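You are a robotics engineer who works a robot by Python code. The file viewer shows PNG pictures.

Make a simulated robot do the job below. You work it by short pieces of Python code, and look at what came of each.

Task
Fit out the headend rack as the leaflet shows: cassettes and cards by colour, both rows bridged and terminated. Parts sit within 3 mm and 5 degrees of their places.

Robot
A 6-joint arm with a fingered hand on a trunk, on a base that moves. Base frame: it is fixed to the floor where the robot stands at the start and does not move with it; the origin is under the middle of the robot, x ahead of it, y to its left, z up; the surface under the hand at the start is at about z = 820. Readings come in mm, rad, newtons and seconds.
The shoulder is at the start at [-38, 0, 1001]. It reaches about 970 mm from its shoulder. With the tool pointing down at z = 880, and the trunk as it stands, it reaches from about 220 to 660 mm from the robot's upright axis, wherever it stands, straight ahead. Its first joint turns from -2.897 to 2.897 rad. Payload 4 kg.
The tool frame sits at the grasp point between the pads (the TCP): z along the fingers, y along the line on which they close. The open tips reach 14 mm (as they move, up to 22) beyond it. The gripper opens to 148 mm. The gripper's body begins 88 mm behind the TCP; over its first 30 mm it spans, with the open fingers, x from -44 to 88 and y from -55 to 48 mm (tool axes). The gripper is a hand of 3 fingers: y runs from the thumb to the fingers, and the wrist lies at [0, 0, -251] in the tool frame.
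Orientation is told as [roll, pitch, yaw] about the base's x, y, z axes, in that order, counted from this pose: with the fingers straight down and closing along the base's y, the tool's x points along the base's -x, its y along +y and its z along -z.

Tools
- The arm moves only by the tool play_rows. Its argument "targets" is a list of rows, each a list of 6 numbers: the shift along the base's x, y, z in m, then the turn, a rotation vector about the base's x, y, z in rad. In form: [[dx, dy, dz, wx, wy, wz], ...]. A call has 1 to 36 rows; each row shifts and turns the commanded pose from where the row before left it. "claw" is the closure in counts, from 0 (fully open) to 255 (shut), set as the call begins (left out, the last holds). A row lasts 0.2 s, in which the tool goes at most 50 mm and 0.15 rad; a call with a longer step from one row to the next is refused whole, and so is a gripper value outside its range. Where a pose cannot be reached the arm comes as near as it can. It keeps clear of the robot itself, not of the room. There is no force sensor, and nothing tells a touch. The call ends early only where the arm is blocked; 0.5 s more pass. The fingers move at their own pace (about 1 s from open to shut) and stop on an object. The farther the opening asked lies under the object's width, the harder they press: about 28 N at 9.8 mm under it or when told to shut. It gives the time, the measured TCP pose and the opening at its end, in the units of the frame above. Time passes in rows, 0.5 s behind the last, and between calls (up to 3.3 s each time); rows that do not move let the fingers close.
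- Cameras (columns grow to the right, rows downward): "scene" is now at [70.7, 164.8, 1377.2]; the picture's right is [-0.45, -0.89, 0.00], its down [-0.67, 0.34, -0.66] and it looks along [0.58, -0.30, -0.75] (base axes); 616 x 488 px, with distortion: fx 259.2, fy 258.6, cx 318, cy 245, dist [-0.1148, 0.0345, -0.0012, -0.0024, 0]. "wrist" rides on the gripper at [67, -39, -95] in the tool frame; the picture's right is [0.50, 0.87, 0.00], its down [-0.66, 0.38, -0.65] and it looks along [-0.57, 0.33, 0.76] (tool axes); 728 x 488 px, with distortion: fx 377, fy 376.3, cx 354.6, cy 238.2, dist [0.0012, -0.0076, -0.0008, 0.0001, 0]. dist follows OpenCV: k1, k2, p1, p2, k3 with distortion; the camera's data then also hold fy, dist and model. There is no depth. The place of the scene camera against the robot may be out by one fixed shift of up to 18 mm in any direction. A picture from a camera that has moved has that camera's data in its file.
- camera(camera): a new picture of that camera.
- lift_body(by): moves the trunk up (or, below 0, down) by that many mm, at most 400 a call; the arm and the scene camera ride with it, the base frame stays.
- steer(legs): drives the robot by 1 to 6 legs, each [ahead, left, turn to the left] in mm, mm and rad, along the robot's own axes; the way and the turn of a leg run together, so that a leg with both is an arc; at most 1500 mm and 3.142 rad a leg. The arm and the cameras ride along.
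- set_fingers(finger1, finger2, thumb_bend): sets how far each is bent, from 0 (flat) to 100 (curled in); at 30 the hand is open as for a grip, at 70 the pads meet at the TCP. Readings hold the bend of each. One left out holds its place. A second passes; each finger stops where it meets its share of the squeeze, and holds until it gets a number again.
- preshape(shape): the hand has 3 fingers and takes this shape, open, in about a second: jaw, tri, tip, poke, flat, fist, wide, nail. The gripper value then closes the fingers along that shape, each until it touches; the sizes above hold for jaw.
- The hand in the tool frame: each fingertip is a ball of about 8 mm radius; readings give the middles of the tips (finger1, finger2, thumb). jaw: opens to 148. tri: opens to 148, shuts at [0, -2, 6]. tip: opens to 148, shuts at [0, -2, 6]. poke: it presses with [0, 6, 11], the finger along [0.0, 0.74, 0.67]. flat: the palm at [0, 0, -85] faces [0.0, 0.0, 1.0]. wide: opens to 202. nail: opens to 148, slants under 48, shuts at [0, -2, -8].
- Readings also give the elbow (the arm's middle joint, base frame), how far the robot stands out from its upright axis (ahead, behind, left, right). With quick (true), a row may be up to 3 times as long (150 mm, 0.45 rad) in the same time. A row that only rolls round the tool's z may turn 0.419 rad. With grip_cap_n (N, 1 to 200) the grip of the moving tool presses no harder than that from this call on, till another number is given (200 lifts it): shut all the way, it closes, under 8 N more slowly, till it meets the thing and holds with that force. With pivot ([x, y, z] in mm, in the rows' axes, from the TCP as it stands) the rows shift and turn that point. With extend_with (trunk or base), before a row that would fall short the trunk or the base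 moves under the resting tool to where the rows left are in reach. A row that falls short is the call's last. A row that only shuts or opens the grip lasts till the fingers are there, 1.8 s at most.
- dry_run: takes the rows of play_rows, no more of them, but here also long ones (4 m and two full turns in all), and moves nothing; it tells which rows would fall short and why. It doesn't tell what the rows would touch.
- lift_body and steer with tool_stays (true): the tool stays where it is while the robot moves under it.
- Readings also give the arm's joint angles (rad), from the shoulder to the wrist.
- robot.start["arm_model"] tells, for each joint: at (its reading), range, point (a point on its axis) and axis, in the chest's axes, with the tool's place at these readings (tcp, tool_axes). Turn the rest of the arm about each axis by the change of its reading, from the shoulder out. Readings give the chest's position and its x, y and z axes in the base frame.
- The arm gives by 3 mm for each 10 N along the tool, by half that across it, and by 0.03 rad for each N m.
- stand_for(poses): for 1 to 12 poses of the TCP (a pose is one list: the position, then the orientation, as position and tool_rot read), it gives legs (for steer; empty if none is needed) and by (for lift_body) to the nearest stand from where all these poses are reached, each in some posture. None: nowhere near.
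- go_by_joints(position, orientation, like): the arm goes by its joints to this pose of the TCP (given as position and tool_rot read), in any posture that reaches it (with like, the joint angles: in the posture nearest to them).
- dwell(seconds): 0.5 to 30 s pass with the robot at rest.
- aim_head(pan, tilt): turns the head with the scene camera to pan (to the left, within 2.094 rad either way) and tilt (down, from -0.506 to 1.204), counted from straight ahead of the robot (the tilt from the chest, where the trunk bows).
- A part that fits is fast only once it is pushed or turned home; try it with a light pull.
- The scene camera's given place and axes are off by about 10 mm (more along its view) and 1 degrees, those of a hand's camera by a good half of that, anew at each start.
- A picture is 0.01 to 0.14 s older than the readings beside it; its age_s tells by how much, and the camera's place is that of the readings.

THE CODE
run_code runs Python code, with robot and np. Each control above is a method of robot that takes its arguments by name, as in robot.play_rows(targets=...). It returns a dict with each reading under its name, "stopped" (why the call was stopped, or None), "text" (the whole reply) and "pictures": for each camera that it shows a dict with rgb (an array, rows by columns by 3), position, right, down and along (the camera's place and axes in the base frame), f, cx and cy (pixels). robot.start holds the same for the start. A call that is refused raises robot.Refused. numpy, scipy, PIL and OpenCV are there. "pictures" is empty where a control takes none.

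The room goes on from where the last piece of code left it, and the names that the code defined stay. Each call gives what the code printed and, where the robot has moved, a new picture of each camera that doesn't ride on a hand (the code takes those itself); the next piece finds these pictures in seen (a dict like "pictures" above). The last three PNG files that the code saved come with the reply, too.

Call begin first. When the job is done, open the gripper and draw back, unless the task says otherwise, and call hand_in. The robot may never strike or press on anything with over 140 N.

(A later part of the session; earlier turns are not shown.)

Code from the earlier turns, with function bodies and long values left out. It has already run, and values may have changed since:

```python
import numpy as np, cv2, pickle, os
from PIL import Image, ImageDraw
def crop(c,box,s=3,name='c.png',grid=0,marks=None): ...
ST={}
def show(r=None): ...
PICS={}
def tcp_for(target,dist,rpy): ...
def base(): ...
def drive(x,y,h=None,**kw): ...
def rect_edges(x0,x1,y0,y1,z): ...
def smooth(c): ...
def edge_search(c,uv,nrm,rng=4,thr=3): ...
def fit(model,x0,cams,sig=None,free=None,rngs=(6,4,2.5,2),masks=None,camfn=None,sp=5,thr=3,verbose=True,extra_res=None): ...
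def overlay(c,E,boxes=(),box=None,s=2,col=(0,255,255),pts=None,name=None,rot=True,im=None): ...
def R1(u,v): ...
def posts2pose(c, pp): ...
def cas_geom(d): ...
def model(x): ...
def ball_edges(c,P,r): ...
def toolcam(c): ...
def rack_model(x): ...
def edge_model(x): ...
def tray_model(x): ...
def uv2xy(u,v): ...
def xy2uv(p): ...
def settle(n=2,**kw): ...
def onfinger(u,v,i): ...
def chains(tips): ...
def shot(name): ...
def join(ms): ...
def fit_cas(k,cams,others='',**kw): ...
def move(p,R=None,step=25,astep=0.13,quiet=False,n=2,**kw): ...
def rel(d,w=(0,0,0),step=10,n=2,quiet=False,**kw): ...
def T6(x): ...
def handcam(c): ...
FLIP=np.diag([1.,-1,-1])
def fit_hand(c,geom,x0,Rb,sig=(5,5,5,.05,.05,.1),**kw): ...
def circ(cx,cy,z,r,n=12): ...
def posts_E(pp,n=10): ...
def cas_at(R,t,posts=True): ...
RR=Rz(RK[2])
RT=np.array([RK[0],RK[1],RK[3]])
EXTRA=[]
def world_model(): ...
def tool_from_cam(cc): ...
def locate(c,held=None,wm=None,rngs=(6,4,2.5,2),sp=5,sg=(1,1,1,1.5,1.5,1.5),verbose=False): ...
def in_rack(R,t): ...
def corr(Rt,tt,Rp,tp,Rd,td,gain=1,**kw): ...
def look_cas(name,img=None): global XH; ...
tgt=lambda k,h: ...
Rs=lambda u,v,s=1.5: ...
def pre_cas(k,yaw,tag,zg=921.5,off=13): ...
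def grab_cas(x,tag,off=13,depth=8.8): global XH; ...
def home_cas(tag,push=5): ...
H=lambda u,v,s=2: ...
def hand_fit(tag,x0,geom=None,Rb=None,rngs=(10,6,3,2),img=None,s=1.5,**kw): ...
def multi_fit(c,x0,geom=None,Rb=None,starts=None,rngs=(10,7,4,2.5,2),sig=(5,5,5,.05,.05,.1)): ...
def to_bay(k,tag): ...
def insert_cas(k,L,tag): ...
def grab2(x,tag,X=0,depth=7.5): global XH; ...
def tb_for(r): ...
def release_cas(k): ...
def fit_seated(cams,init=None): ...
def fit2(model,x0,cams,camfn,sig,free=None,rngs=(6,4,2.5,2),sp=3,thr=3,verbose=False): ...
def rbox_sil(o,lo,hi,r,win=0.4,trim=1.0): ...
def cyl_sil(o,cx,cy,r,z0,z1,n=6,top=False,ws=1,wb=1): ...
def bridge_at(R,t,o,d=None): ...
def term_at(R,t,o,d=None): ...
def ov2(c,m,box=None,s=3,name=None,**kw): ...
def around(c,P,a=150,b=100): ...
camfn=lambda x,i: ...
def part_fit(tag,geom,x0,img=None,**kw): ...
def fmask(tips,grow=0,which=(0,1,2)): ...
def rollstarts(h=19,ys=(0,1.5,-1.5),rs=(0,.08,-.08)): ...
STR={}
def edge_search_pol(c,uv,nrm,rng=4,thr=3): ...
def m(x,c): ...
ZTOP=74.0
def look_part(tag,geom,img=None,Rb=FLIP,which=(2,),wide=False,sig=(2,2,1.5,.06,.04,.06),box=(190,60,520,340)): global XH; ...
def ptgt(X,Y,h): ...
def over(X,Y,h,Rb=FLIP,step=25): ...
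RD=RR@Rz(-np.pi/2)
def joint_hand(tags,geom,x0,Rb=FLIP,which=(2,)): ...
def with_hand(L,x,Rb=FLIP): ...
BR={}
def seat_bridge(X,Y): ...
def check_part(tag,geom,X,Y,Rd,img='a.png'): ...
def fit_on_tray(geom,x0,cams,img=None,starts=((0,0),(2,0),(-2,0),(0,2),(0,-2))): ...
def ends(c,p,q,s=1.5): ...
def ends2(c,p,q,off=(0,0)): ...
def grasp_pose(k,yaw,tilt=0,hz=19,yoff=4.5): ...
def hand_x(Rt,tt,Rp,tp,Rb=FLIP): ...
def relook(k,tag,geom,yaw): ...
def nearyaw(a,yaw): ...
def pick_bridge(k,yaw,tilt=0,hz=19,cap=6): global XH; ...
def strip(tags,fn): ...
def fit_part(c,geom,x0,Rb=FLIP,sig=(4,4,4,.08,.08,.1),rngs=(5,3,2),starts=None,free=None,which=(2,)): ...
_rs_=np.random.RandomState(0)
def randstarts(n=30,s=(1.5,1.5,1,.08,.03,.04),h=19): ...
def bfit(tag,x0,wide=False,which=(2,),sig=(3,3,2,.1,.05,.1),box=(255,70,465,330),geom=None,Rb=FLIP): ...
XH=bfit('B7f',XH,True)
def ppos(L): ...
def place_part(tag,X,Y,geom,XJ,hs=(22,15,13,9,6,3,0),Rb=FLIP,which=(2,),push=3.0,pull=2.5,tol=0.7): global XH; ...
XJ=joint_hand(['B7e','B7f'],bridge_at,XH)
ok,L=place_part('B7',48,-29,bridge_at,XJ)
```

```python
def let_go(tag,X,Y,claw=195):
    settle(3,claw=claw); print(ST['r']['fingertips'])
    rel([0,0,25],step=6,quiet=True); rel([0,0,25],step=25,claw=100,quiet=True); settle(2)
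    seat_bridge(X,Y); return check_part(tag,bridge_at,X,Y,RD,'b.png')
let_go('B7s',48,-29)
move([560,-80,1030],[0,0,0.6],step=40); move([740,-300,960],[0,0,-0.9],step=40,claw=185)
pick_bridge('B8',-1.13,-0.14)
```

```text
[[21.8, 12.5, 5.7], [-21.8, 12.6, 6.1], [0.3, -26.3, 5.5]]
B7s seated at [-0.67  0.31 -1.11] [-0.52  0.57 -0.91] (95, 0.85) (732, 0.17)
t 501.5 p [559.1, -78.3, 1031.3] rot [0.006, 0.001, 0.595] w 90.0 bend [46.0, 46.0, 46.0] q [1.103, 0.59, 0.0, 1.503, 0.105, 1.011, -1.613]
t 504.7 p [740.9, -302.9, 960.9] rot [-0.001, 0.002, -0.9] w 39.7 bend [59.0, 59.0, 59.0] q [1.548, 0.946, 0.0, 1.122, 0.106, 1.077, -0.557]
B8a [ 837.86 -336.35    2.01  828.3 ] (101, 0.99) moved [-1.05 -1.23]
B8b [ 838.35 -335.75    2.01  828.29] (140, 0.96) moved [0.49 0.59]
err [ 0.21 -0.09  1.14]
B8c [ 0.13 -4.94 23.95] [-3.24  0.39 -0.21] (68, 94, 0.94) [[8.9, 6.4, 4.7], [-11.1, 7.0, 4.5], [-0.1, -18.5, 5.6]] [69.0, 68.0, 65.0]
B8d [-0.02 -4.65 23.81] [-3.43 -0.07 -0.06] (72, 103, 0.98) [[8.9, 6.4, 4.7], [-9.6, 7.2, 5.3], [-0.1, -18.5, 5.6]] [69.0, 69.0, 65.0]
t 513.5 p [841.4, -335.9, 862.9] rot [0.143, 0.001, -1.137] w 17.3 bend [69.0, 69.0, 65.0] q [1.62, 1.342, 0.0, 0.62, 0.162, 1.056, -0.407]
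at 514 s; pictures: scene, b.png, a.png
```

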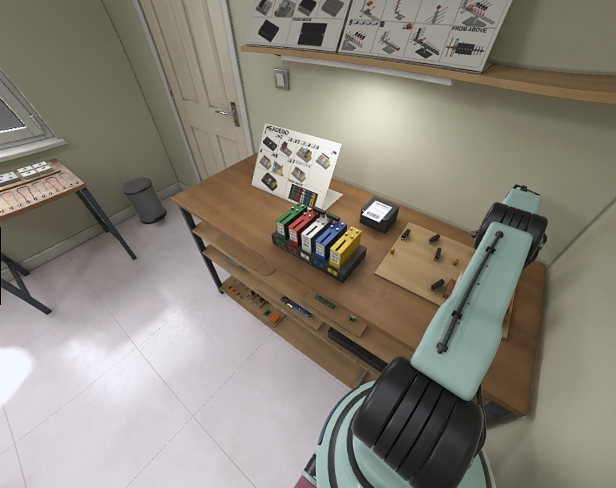

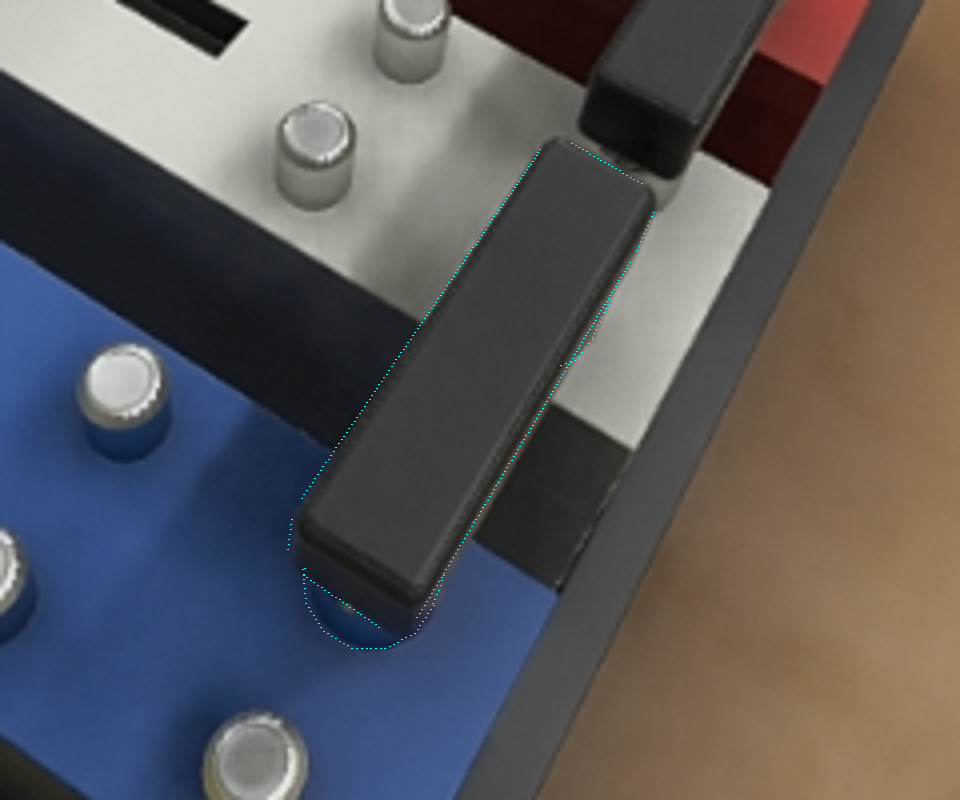

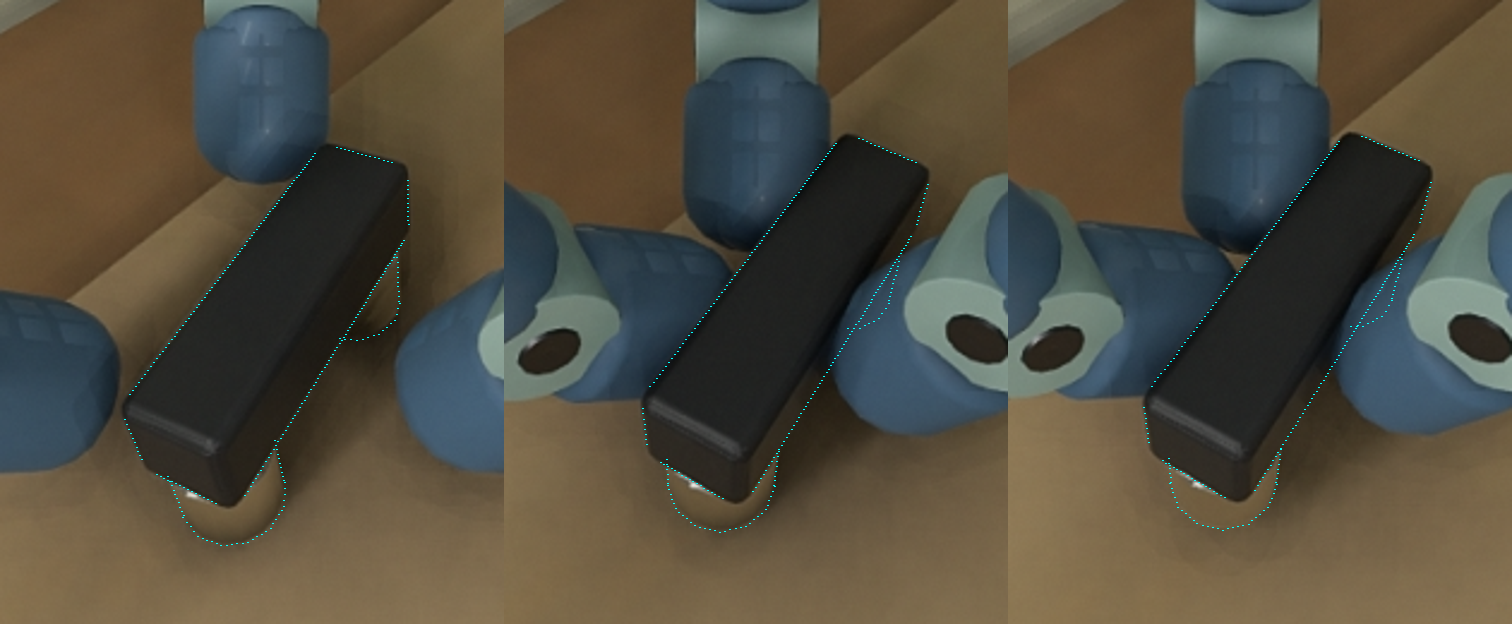

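```python
def carry_measure(k,geom=None,via=(600,-200,950)):
    global XH
    move(via,[0,0,0.4],step=30,quiet=True); XH=bfit(k+'e',XH,geom=geom)
    move(np.array(via)+[0,0,10],[0,0,1.35],step=30,quiet=True); XH=bfit(k+'f',XH,geom=geom)
    XJ=joint_hand([k+'e',k+'f'],geom or bridge_at,XH); strip([k+'e',k+'f'],'b.png'); XH=XJ.copy()
    move([560,-120,1020],step=30,quiet=True); return XJ
rel([-40,0,50],step=12,quiet=True); move([740,-290,960],step=20,quiet=True)
XJ=carry_measure('B8')
over(48,-87,50)
ok,L=place_part('B8',48,-87,bridge_at,XJ,pull=3.5); print(ok)
```

```text
B8e [-0.16 -4.37 23.79] [-4.21 -0.32 -0.25] (57, 91, 0.85) [[9.3, 7.1, 4.0], [-9.0, 8.4, 3.5], [-0.1, -18.5, 5.6]] [69.0, 69.0, 65.0]
B8f [ 0.16 -4.61 23.26] [-3.79 -0.02 -0.32] (60, 96, 0.94) [[7.5, 7.2, 4.1], [-9.0, 8.4, 3.5], [-0.1, -18.5, 5.6]] [69.0, 69.0, 65.0]
joint [ 0.06 -4.54 23.47] [-3.91 -0.05 -0.27] (189, 0.89)
t 525.4 p [492.5, 35.5, 1016.1] rot [-0.068, 0.002, 1.74] w 17.2 bend [69.0, 69.0, 65.0] q [0.85, 0.632, 0.0, 1.447, 0.03, 0.951, -2.461]
B8_0 hand [-0.1  -4.42 23.5 ] [-4.51 -0.41 -0.15] (61, 99, 0.87) | loc (637, 0.21) 
     at [ 46.29 -89.35  48.92] rot [ 0.27  0.51 -0.18] tool [ 40.2 -89.4  72.1]
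B8_h22 hand [ 0.04 -4.29 23.91] [-4.35  0.28 -0.49] (57, 93, 0.8) | loc (686, 0.21) 
     at [ 47.91 -84.5   21.69] rot [-0.36  0.41  0.11] tool [ 42.  -84.4  45.3]
B8_h15 hand [-0.16 -4.22 24.2 ] [-4.22  0.1  -0.53] (56, 93, 0.88) | loc (704, 0.23) 
     at [ 47.87 -87.5   13.28] rot [-0.2   0.25  0.16] tool [ 42.  -87.6  37.1]
B8_h13 hand [-0.12 -4.24 24.17] [-4.19  0.16 -0.55] (56, 89, 0.88) | loc (695, 0.22) 
     at [ 47.82 -86.62  12.34] rot [-0.26  0.25  0.69] tool [ 41.9 -86.7  36.2]
B8_h9 hand [ 0.02 -4.32 24.27] [-3.92  0.68 -0.78] (54, 91, 0.9) | loc (712, 0.24) 
     at [ 47.3  -86.08   6.87] rot [-0.39  0.3   0.4 ] tool [ 41.5 -86.2  30.8]
B8_h6 hand [ 0.13 -4.51 21.96] [-5.88 -1.17  0.01] (51, 90, 0.82) | loc (719, 0.22) 
     at [ 48.29 -86.08   8.34] rot [ 1.06  1.97 -0.31] tool [ 42.3 -85.9  29.9]
B8_h3 hand [-0.1  -4.23 23.99] [-4.41  0.29 -0.51] (54, 95, 0.75) | loc (716, 0.25) 
     at [ 47.86 -87.04   2.65] rot [-0.37  0.53  0.17] tool [ 42.  -87.1  26.3]
B8_h0 hand [-0.23 -4.39 23.95] [-4.13  0.44 -1.12] (56, 97, 0.79) | loc (707, 0.25) 
     at [ 47.45 -86.94  -0.15] rot [-0.54  0.13  0.79] tool [ 41.4 -87.1  23.4]
B8_push hand [-0.47 -4.45 23.69] [-3.95  1.07 -0.72] (53, 96, 0.83) | loc (721, 0.24) 
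     at [ 47.56 -86.45  -1.58] rot [-1.11 -0.14  0.42] tool [ 41.4 -86.9  21.7]
B8_pull hand [ 0.36 -4.23 26.12] [-4.7   1.84 -0.83] (42, 95, 0.68) | loc (742, 0.25) 
     at [ 47.53 -87.03  -1.03] rot [-1.99  0.91  0.45] tool [ 41.6 -86.6  24.8]
push -1.5806052310311998 pull -1.03009866917796
True
at 536 s; pictures: scene, b.png, a.png
```

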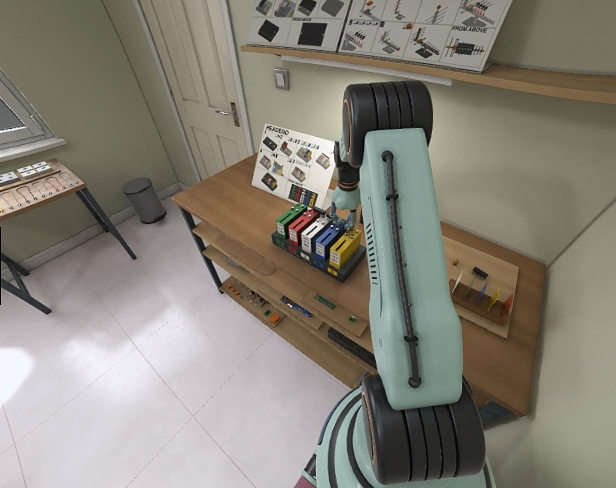

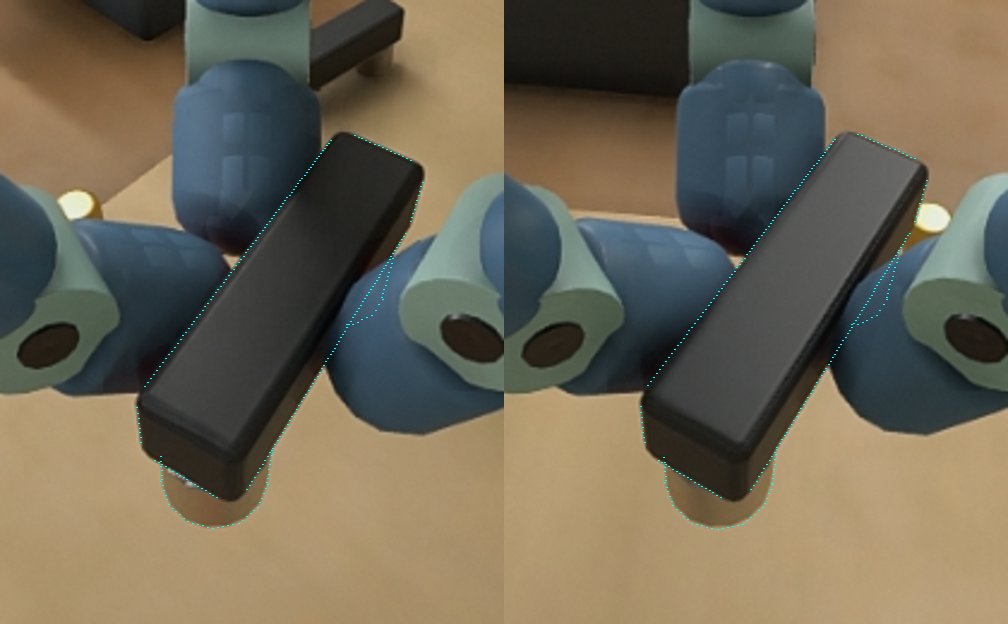

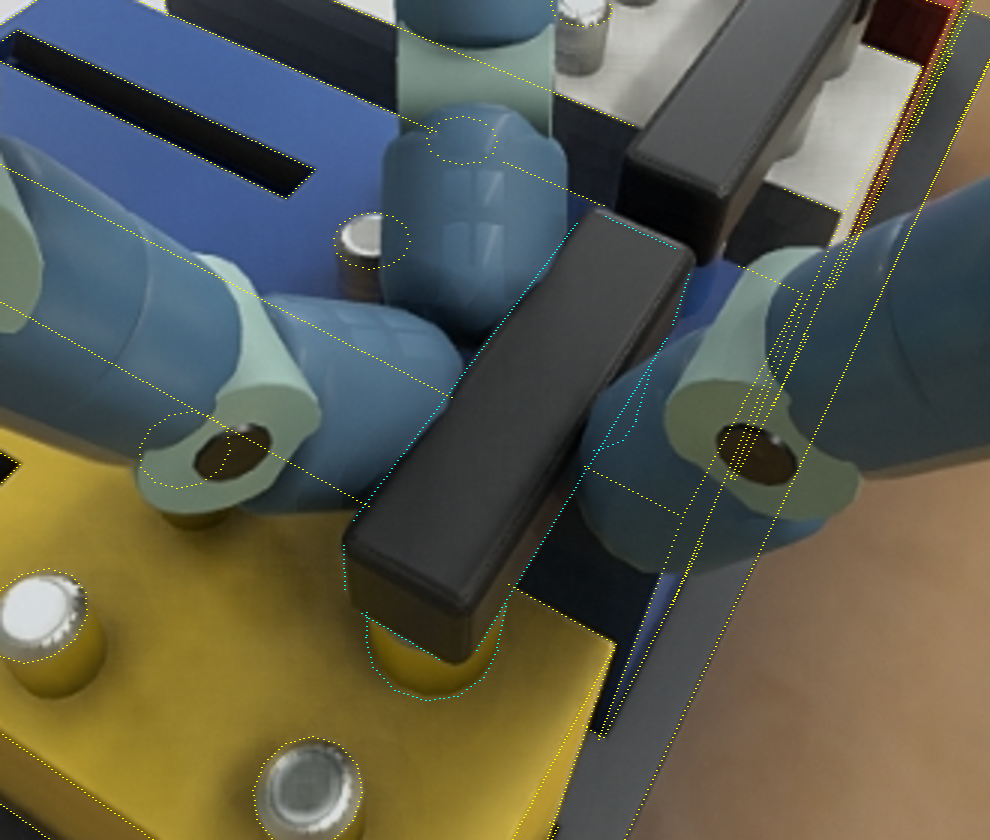

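```python
let_go('B8s',48,-87)
move([560,-120,1030],[0,0,0.9],step=40)
drive(*uv2xy(-264,-10),tool_stays=True); print(xy2uv(base()))
move([690,-100,950],[0,0,0.1],step=30,claw=185)
pick_bridge('B2',0.08)
```

```text
[[21.6, 12.5, 6.2], [-22.3, 12.9, 6.6], [0.2, -25.5, 5.8]]
B8s seated at [-0.05  0.17 -0.48] [-0.35 -0.03 -0.02] (85, 0.79) (779, 0.22)
t 542.2 p [559.6, -119.2, 1031.1] rot [-0.002, -0.003, 0.903] w 89.8 bend [46.0, 46.0, 46.0] q [1.162, 0.543, 0.0, 1.595, 0.105, 0.963, -1.983]
base [76.9, -273.8, 1.713] stands [260.0, 260.0, 353.0, 562.0]
[-264.22  -10.77]
t 547.4 p [688.1, -99.3, 950.6] rot [0.004, 0.0, 0.103] w 40.7 bend [60.0, 59.0, 59.0] q [1.422, 0.913, 0.0, 1.197, 0.113, 1.019, -1.44]
B2a [725.28 -75.5   -3.06 828.33] (118, 0.99) moved [-0.75 -0.23]
B2b [725.12 -75.46  -3.06 828.59] (125, 0.95) moved [-0.15  0.04]
err [-0.77  1.39 -0.4 ]
B2c [-1.07 -0.31 25.75] [-14.36  -2.42   0.15] (48, 96, 0.86) [[10.5, 6.8, 5.2], [-9.8, 6.9, 4.3], [0.7, -19.5, 6.2]] [68.0, 68.0, 64.0]
B2d [ 0.8  -3.8  24.27] [-5.43  0.47  0.16] (51, 98, 0.99) [[8.0, 7.3, 4.1], [-8.8, 6.6, 3.7], [0.3, -18.3, 6.2]] [69.0, 69.0, 64.0]
t 556.5 p [725.4, -71.3, 862.7] rot [-0.002, 0.005, 0.082] w 18.3 bend [69.0, 69.0, 64.0] q [1.384, 1.189, 0.0, 0.895, 0.105, 1.047, -1.374]
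at 557 s; pictures: scene, b.png, a.png
```

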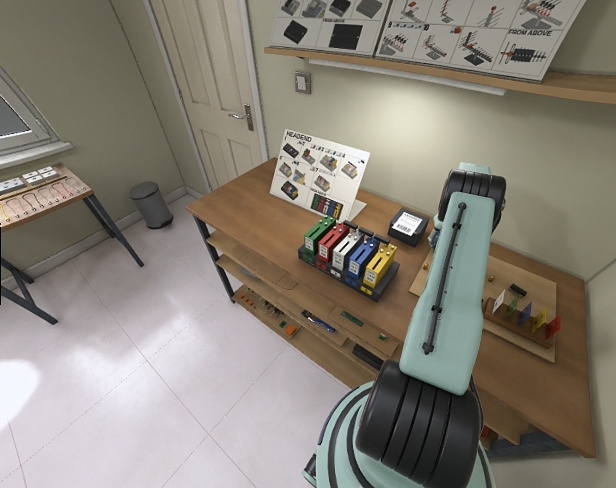

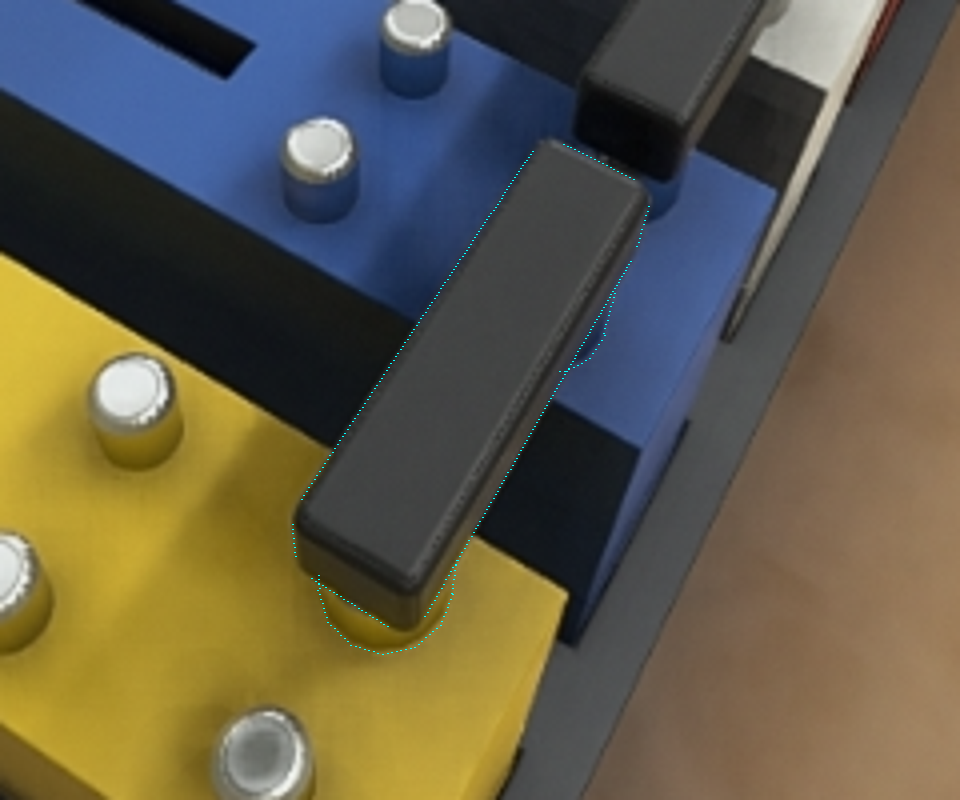

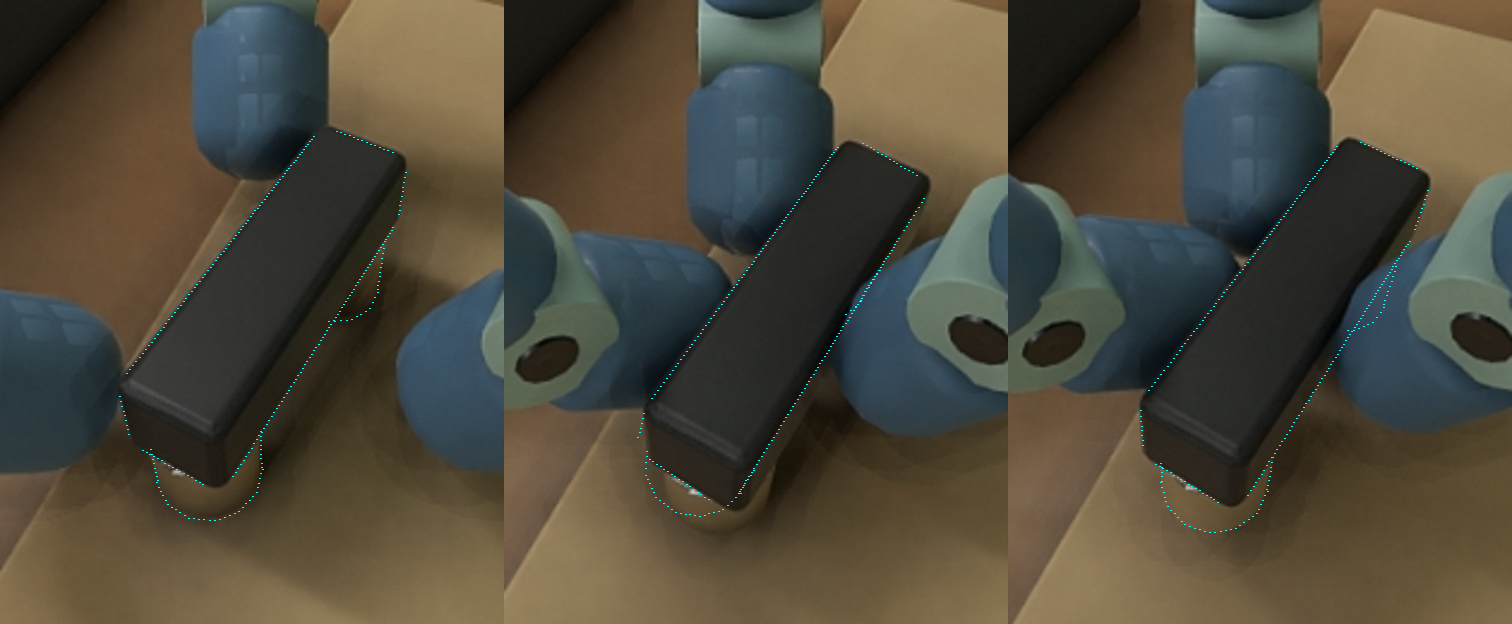

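```python
rel([0,0,60],step=12,quiet=True)
XJ=carry_measure('B2')
move([490,120,1030],[0,0,1.7],step=30,quiet=True)
over(48,87,50)
ok,L=place_part('B2',48,87,bridge_at,XJ,pull=3.0); print(ok)
```

```text
B2e [ 0.87 -3.8  24.09] [-5.5   0.77  0.08] (57, 88, 0.88) [[8.0, 7.3, 4.1], [-8.8, 6.6, 3.7], [0.3, -18.3, 6.2]] [70.0, 69.0, 64.0]
B2f [ 1.19 -4.12 23.5 ] [-5.16  1.03 -0.13] (57, 92, 0.95) [[8.0, 7.3, 4.1], [-8.8, 6.6, 3.7], [0.3, -18.3, 6.2]] [70.0, 69.0, 64.0]
joint [ 1.12 -4.01 23.69] [-5.3   1.06 -0.  ] (178, 0.9)
t 567.2 p [459.4, 209.7, 1014.7] rot [-0.095, -0.017, 1.75] w 17.9 bend [70.0, 69.0, 64.0] q [0.785, 0.691, 0.0, 1.328, 0.017, 0.974, -2.398]
B2_0 hand [ 1.01 -4.13 24.02] [-5.6   0.97 -0.52] (66, 97, 0.95) | loc (562, 0.27) 
     at [46.   87.21 47.43] rot [0.08 0.22 0.79] tool [39.6 87.7 71. ]
B2_h22 hand [ 1.02 -4.2  23.95] [-5.47  0.91 -0.47] (57, 88, 0.85) | loc (522, 0.33) 
     at [48.05 88.07 23.35] rot [0.13 0.13 0.17] tool [41.6 88.7 46.8]
B2_h15 hand [ 1.05 -4.12 23.92] [-5.69  0.99 -0.53] (57, 86, 0.94) | loc (518, 0.37) 
     at [48.39 86.77 14.77] rot [0.07 0.31 0.79] tool [42.  87.3 38.2]
B2_h13 hand [ 1.03 -4.1  23.9 ] [-5.74  0.92 -0.52] (57, 86, 0.97) | loc (507, 0.38) 
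     at [47.9  87.61 12.42] rot [0.1  0.39 0.22] tool [41.6 88.2 35.8]
B2_h9 hand [ 1.14 -4.16 23.9 ] [-5.48  1.61 -0.36] (55, 83, 0.99) | loc (504, 0.36) 
     at [48.73 86.51  9.61] rot [-0.53  0.11  0.59] tool [42.3 87.2 33. ]
B2_h6 hand [ 0.89 -4.13 23.86] [-6.27  1.15  0.09] (54, 83, 0.92) | loc (503, 0.32) 
     at [47.83 88.01  4.94] rot [-0.18  0.97  0.15] tool [41.5 88.5 28.3]
B2_h3 hand [ 0.73 -3.72 23.64] [-7.05  0.91  0.02] (55, 88, 0.9) | loc (506, 0.39) 
     at [48.05 87.59  3.89] rot [ 0.08  1.63 -0.29] tool [42.1 87.9 27.1]
B2_h0 hand [ 0.38 -3.42 23.04] [-8.23 -0.11 -0.06] (49, 89, 0.81) | loc (504, 0.35) 
     at [47.59 87.59  0.73] rot [ 1.58  3.23 -0.07] tool [42.2 87.4 23.4]
B2_push hand [ 0.66 -4.05 23.34] [-5.37  1.79  0.1 ] (58, 89, 0.98) | loc (507, 0.37) 
     at [47.53 87.86 -1.19] rot [-0.32  0.25 -0.34] tool [41.4 88.  21.7]
B2_pull hand [ 0.63 -3.95 24.18] [-5.79  2.14 -0.02] (58, 87, 0.95) | loc (508, 0.35) 
     at [47.44 87.49 -0.8 ] rot [-0.79  0.93 -0.22] tool [41.5 87.6 23. ]
push -1.1917016413437977 pull -0.7958590678485962
True
at 578 s; pictures: scene, b.png, a.png
```

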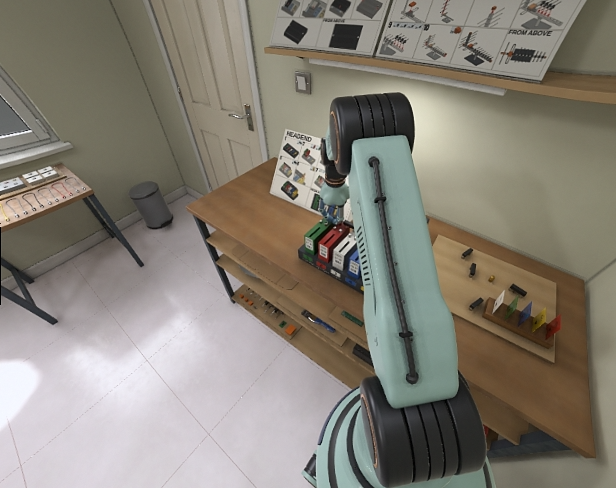

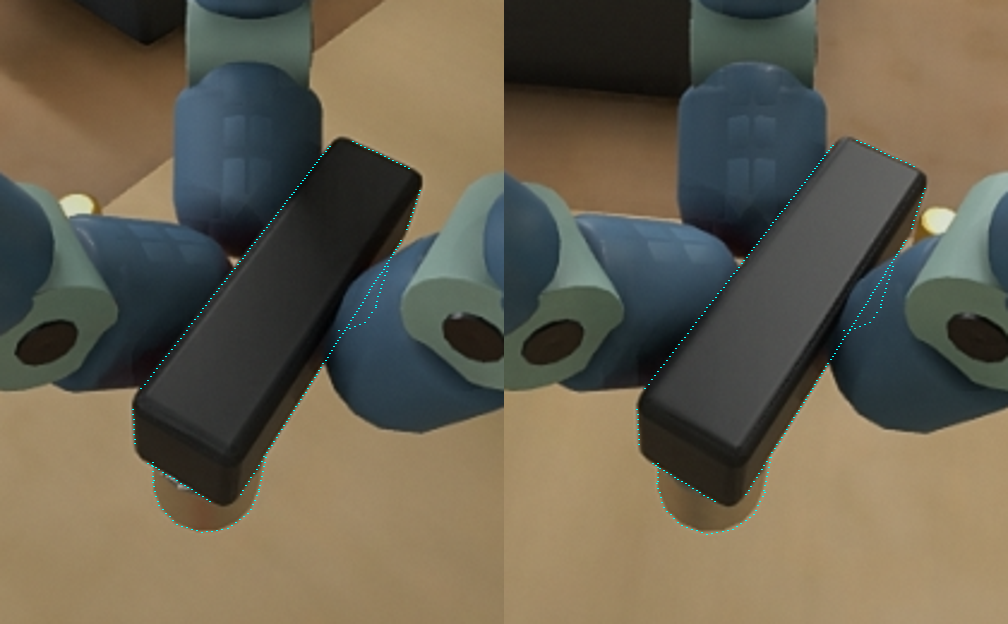

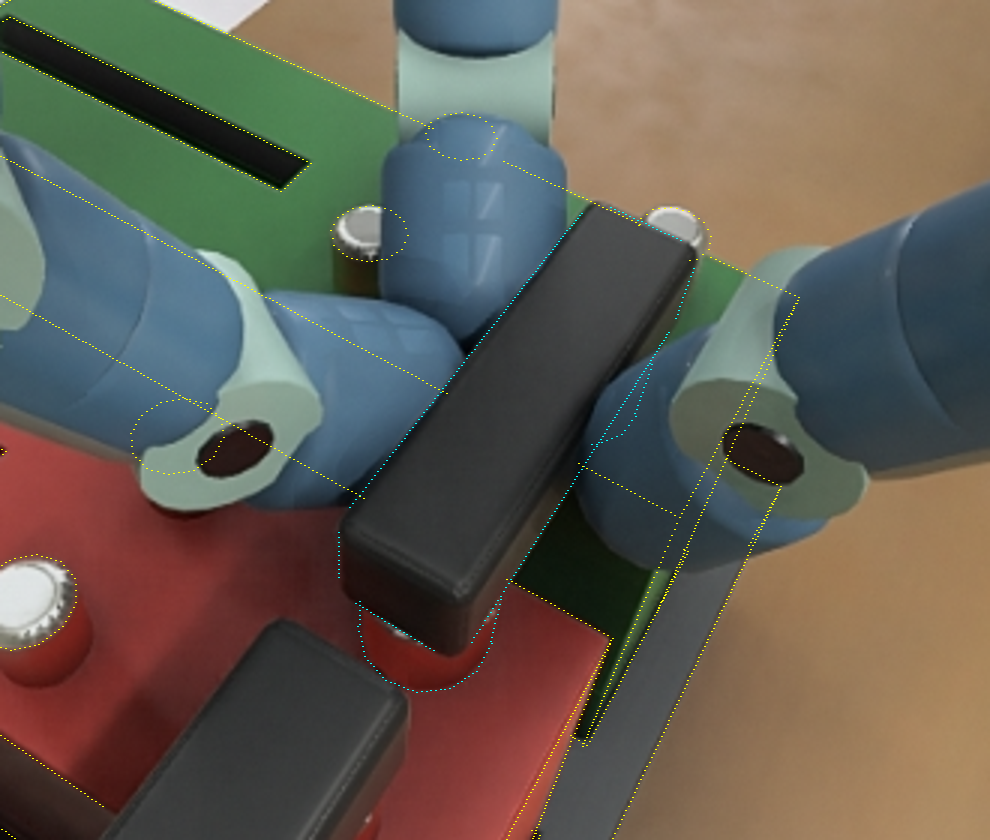

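```python
let_go('B2s',48,87)
move([540,0,1030],[0,0,1.0],step=40)
move([690,-200,950],[0,0,0.3],step=30,claw=185)
pick_bridge('B4',0.31,0,hz=21)
```

```text
[[21.6, 13.0, 6.0], [-22.4, 13.0, 6.0], [0.7, -25.5, 5.8]]
B2s seated at [-0.85  0.04  0.92] [-0.25 -0.65 -0.5 ] (93, 0.54) (489, 0.28)
t 584.0 p [542.3, 0.7, 1028.4] rot [0.005, 0.004, 1.001] w 89.6 bend [46.0, 46.0, 46.0] q [1.176, 0.555, 0.0, 1.592, 0.106, 0.967, -2.094]
t 586.4 p [690.7, -200.3, 948.4] rot [-0.007, 0.001, 0.31] w 41.5 bend [59.0, 59.0, 59.0] q [1.574, 0.873, 0.0, 1.311, 0.105, 0.962, -1.801]
B4a [ 721.09 -217.42    0.31  827.89] (116, 0.95) moved [-0.43 -1.59]
B4b [ 720.74 -216.24    0.31  828.31] (125, 0.97) moved [-0.34  1.18]
err [0.09 1.33 0.17]
B4c [ 0.35 -4.21 26.74] [-3.38 -0.32 -0.04] (47, 89, 0.9) [[8.7, 8.4, 4.7], [-8.9, 8.1, 4.5], [-0.3, -18.3, 6.3]] [68.0, 68.0, 65.0]
B4d [ 0.25 -4.24 26.86] [-3.05 -0.48 -0.02] (54, 90, 0.91) [[8.7, 8.4, 4.7], [-8.9, 8.1, 4.5], [-0.3, -18.3, 6.3]] [68.0, 68.0, 65.0]
t 595.1 p [721.5, -213.9, 865.3] rot [-0.003, -0.006, 0.309] w 14.5 bend [68.0, 68.0, 65.0] q [1.592, 1.08, 0.0, 1.162, 0.117, 0.899, -1.831]
at 595 s; pictures: scene, b.png, a.png
```

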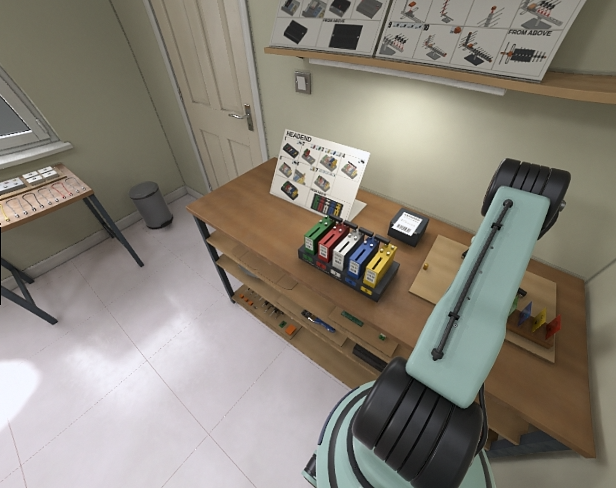

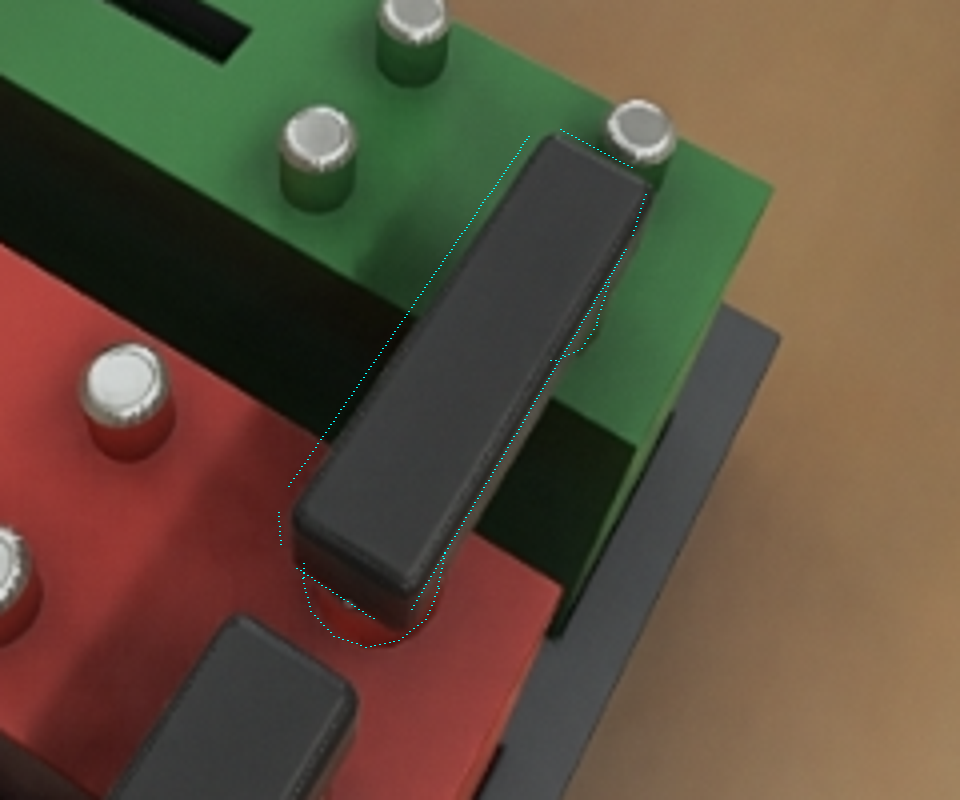

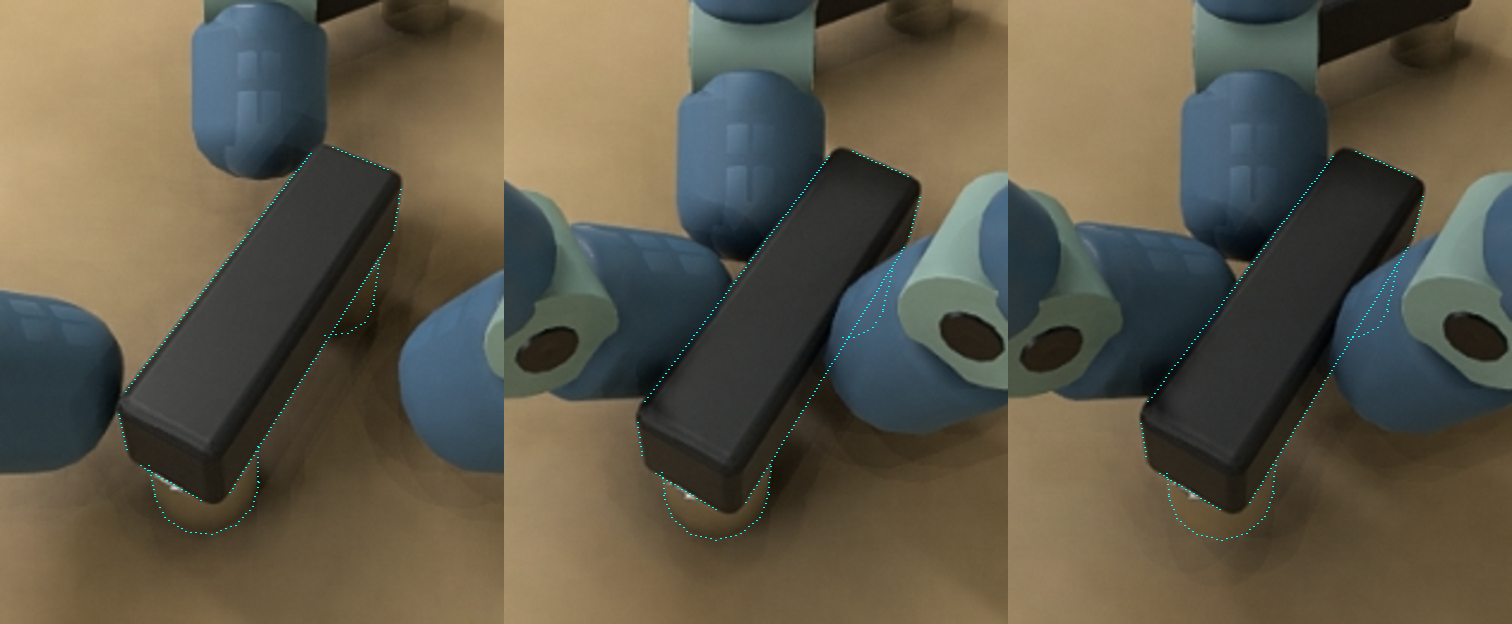

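```python
def check_part(tag,geom,X,Y,Rd,img='a.png',c=None):
    c=c or shot(tag); cc,Rt,tt=locate(c)
    others=[b for e in EXTRA for b in e[1] if np.linalg.norm(RR.T@(b[1]-RT)-[X,Y,ZTOP])>3]
    def m(x,cam):
        R,t=T6(x); E,B,w=geom(RR@R@RR.T@Rd,RT+RR@(t+[X,Y,ZTOP]),cam['position']); return E,B+others,w
    best=None
    for d in randstarts(15,np.array([.4,.4,1.2,.01,.01,.01]),0):
        x=fit2(m,d,[c],lambda x,i:cc,(.5,.5,3,.02,.02,.02),rngs=(3,2))
        if not len(fit2.d): continue
        sc=(fit2.obs[0][4]*np.exp(-(fit2.d/0.7)**2)).sum()
        if best is None or sc>best[0]: best=(sc,x,fit2.q)
    x=best[1]; print(tag,(X,Y),'seated at',x[:3],np.degrees(x[3:]),best[2],locate.info[:2])
    if img: ov2(cc,m(x,cc),around(cc,RT+RR@[X,Y,ZTOP+12],120,100),3,img)
    return x
check_part('B2s',bridge_at,48,87,RD,None,PICS['B2s'])
rel([0,0,60],step=12,quiet=True)
XJ=carry_measure('B4')
move([470,120,1030],[0,0,1.7],step=30,quiet=True)
over(16,87,50)
ok,L=place_part('B4',16,87,bridge_at,XJ,pull=3.0); print(ok)
```

```text
B2s (48, 87) seated at [-0.45 -0.35  3.73] [ 0.51 -1.18 -0.62] (76, 0.74) (489, 0.28)
B4e [ 0.36 -4.18 26.57] [-3.53 -0.24  0.11] (57, 96, 0.91) [[8.7, 8.4, 4.7], [-8.9, 8.1, 4.5], [-0.3, -18.3, 6.3]] [69.0, 68.0, 65.0]
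B4f [ 0.42 -4.13 26.3 ] [-3.68 -0.46 -0.21] (57, 96, 0.92) [[8.7, 8.4, 4.7], [-8.9, 8.1, 4.5], [-0.3, -18.3, 6.3]] [69.0, 68.0, 65.0]
joint [ 0.39 -4.17 26.45] [-3.55 -0.34 -0.05] (193, 0.89)
t 605.3 p [429.3, 204.3, 1018.5] rot [-0.062, 0.009, 1.744] w 14.8 bend [69.0, 69.0, 65.0] q [0.75, 0.654, 0.0, 1.382, 0.017, 1.0, -2.358]
B4_0 hand [ 0.37 -4.22 27.  ] [-3.32  0.21  0.03] (57, 100, 0.88) | loc (429, 0.23) 
     at [14.5  87.17 48.31] rot [-0.6  -0.15 -0.25] tool [ 8.6 87.7 75. ]
B4_h22 hand [ 0.31 -4.06 27.07] [-3.68  0.16 -0.13] (49, 91, 0.86) | loc (452, 0.24) 
     at [16.32 85.56 20.77] rot [-0.59  0.18 -0.07] tool [10.6 86.1 47.5]
B4_h15 hand [ 0.36 -4.03 27.02] [-3.78  0.28 -0.27] (50, 91, 0.89) | loc (448, 0.3) 
     at [16.72 86.61 14.5 ] rot [-0.62  0.38  0.55] tool [11.1 87.1 41.2]
B4_h13 hand [ 0.34 -4.02 27.04] [-3.76  0.25 -0.26] (50, 91, 0.88) | loc (445, 0.25) 
     at [16.28 87.6  13.28] rot [-0.71 -0.12  0.17] tool [10.4 88.2 40. ]
B4_h9 hand [ 0.21 -3.9  26.98] [-3.97  0.23 -0.02] (48, 88, 0.91) | loc (437, 0.26) 
     at [15.69 87.16  8.43] rot [-0.26  0.34 -0.04] tool [10.1 87.4 35.1]
B4_h6 hand [ 0.1  -4.   26.64] [-4.04 -0.24 -0.32] (46, 84, 0.82) | loc (440, 0.26) 
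     at [15.52 87.01  5.23] rot [-0.57  0.55  0.25] tool [ 9.9 87.5 31.6]
B4_h3 hand [ 0.11 -3.39 26.58] [-5.21 -0.39  0.09] (47, 91, 0.88) | loc (441, 0.27) 
     at [15.98 87.63  3.34] rot [ 0.37  1.51 -0.11] tool [10.9 87.8 29.6]
B4_h0 hand [ 0.02 -3.7  26.89] [-4.32 -0.23 -0.19] (49, 92, 0.86) | loc (441, 0.26) 
     at [15.54 87.29 -0.44] rot [-0.24  0.77  0.13] tool [10.2 87.5 26.2]
B4_push hand [-0.26 -3.69 26.56] [-4.23  0.09 -0.08] (50, 91, 0.92) | loc (433, 0.28) 
     at [15.44 87.81 -1.6 ] rot [-0.45  0.56  0.04] tool [10.1 87.7 24.7]
B4_pull hand [-0.03 -3.51 27.09] [-4.57 -0.01  0.17] (45, 89, 0.81) | loc (443, 0.25) 
     at [15.58 87.51 -0.59] rot [-0.53  1.11 -0.21] tool [10.4 87.7 26.2]
push -1.6025743763005948 pull -0.5940812316142683
True
at 616 s; pictures: scene, b.png, a.png
```

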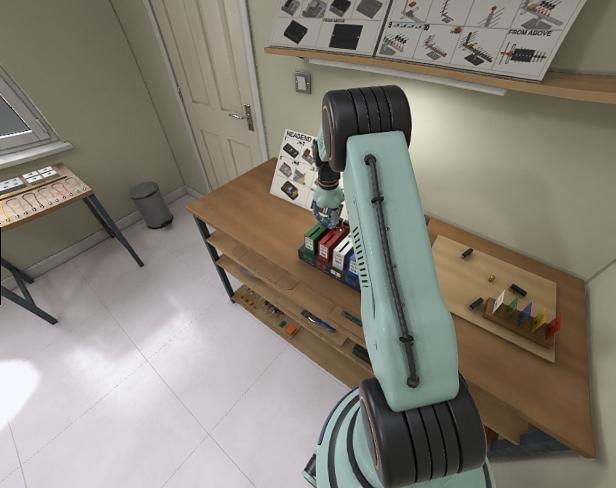

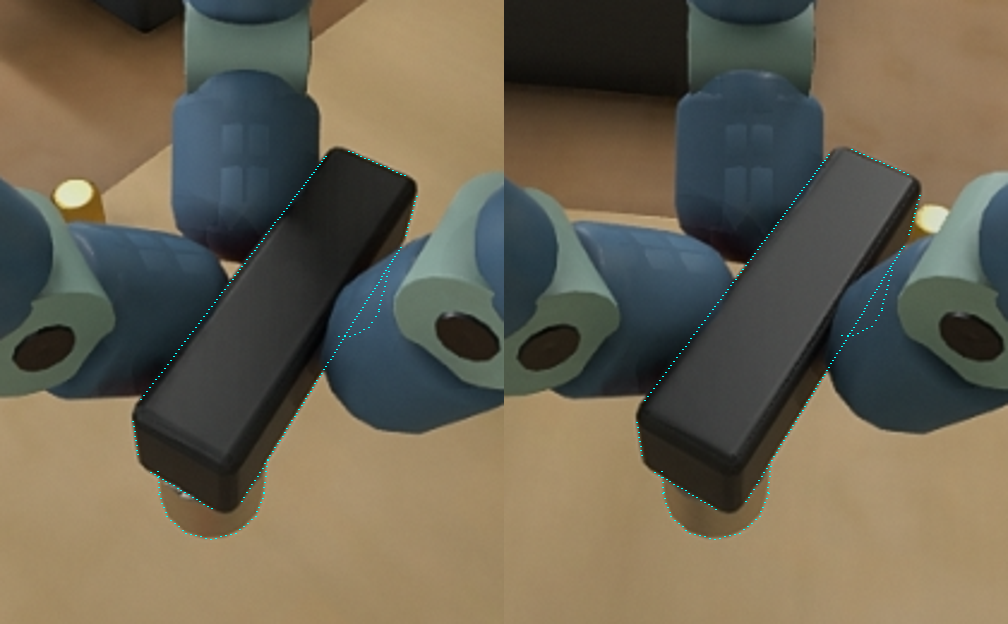

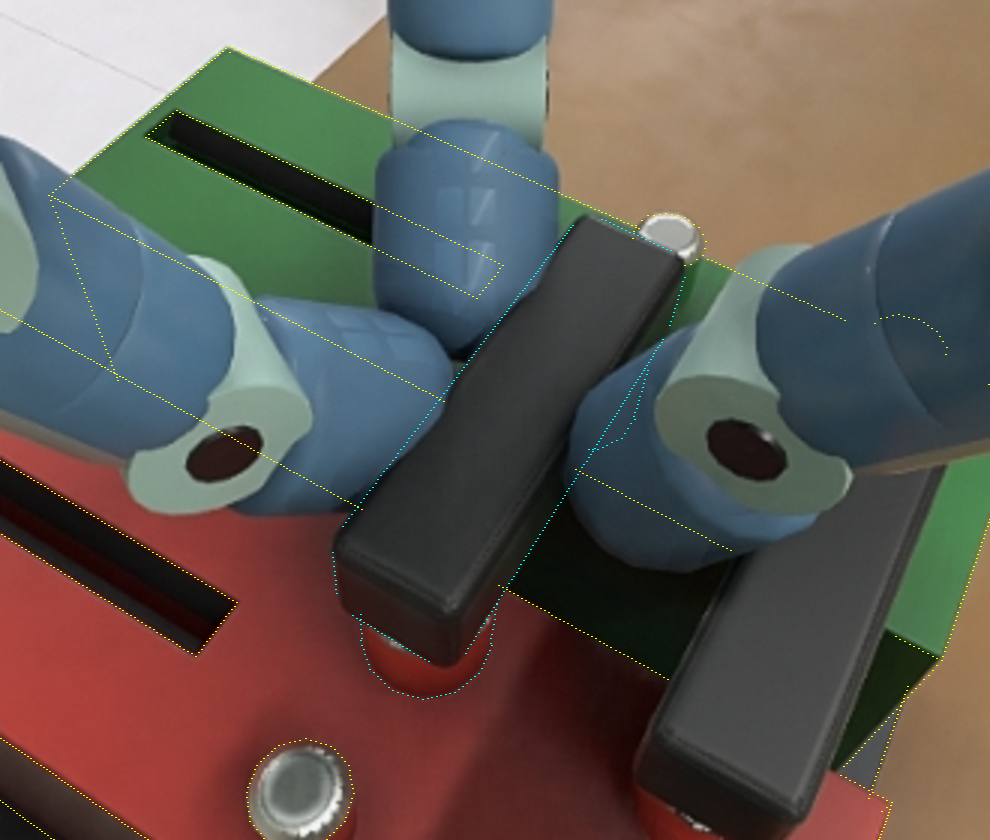

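```python
def let_go(tag,X,Y,claw=195):
    settle(3,claw=claw); print(ST['r']['fingertips'])
    rel([0,0,22],step=5,quiet=True); rel([0,0,28],step=25,claw=100,quiet=True); settle(2)
    seat_bridge(X,Y); return shot(tag)
def check_multi(cams,items,img=None,starts=6):
    ccs=[locate(c)[0] for c in cams]; out={}
    for (geom,X,Y,Rd) in items:
        others=[b for e in EXTRA for b in e[1] if np.linalg.norm((RR.T@(b[1]-RT))[:2]-[X,Y])>3]
        def m(x,cam):
            R,t=T6(x); E,B,w=geom(RR@R@RR.T@Rd,RT+RR@(t+[X,Y,ZTOP]),cam['position']); return E,B+others,w
        best=None
        for d in randstarts(starts,np.array([.4,.4,1.2,.01,.01,.01]),0):
            x=fit2(m,d,cams,lambda x,i:ccs[i],(.7,.7,3,.03,.03,.03),rngs=(3,2))
            if not len(fit2.d): continue
            sc=(np.concatenate([o[4] for o in fit2.obs if o is not None])*np.exp(-(fit2.d/0.7)**2)).sum()
            if best is None or sc>best[0]: best=(sc,x,fit2.q)
        print((X,Y),'off',best[1][:3],'deg',np.degrees(best[1][3:]),best[2]); out[(X,Y)]=m,best[1]
    if img:
        im=crop(cams[img[1]],(0,0,728,488),2,None)
        for m,x in out.values(): im=ov2(ccs[img[1]],m(x,ccs[img[1]]),s=2,im=im,rot=False)
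        im.rotate(180).save(img[0])
c0=let_go('B4s',16,87,claw=215)
move(tcp_for(RT+RR@[40,60,85],230,[0,0,0.6]),[0,0,0.6],step=30,claw=0); c1=shot('chk1')
move(tcp_for(RT+RR@[40,0,85],240,[0,0,-0.35]),[0,0,-0.35],step=30); c2=shot('chk2')
check_multi([c0,c1,c2],[(bridge_at,X,Y,RD) for X,Y in BR],('a.png',2))
```

```text
[[12.1, 12.0, 5.4], [-12.6, 10.5, 4.3], [-0.4, -21.0, 6.2]]
t 622.9 p [435.9, 115.8, 1030.2] rot [0.002, 0.001, 0.601] w 147.4 bend [30.0, 30.0, 30.0] q [0.883, 0.506, 0.0, 1.623, 0.094, 0.953, -1.393]
t 624.9 p [394.6, 110.4, 1041.7] rot [0.002, -0.001, -0.35] w 147.4 bend [30.0, 30.0, 30.0] q [0.831, 0.417, 0.0, 1.738, 0.086, 0.922, -0.389]
(48, 29) off [ 0.8   0.25 -0.02] deg [ 0.04 -1.04 -0.2 ] (181, 0.92)
(48, -29) off [ 0.87 -0.22 -0.03] deg [-0.43 -1.8  -0.68] (195, 0.93)
(48, -87) off [ 0.76 -0.19  0.21] deg [-0.13 -2.11 -0.44] (169, 0.97)
(48, 87) off [0.08 0.4  0.04] deg [-0.3  -1.11 -0.34] (217, 0.9)
(16, 87) off [0.02 0.14 0.25] deg [-0.63  0.55 -0.25] (228, 0.89)
at 625 s; pictures: scene, a.png
```

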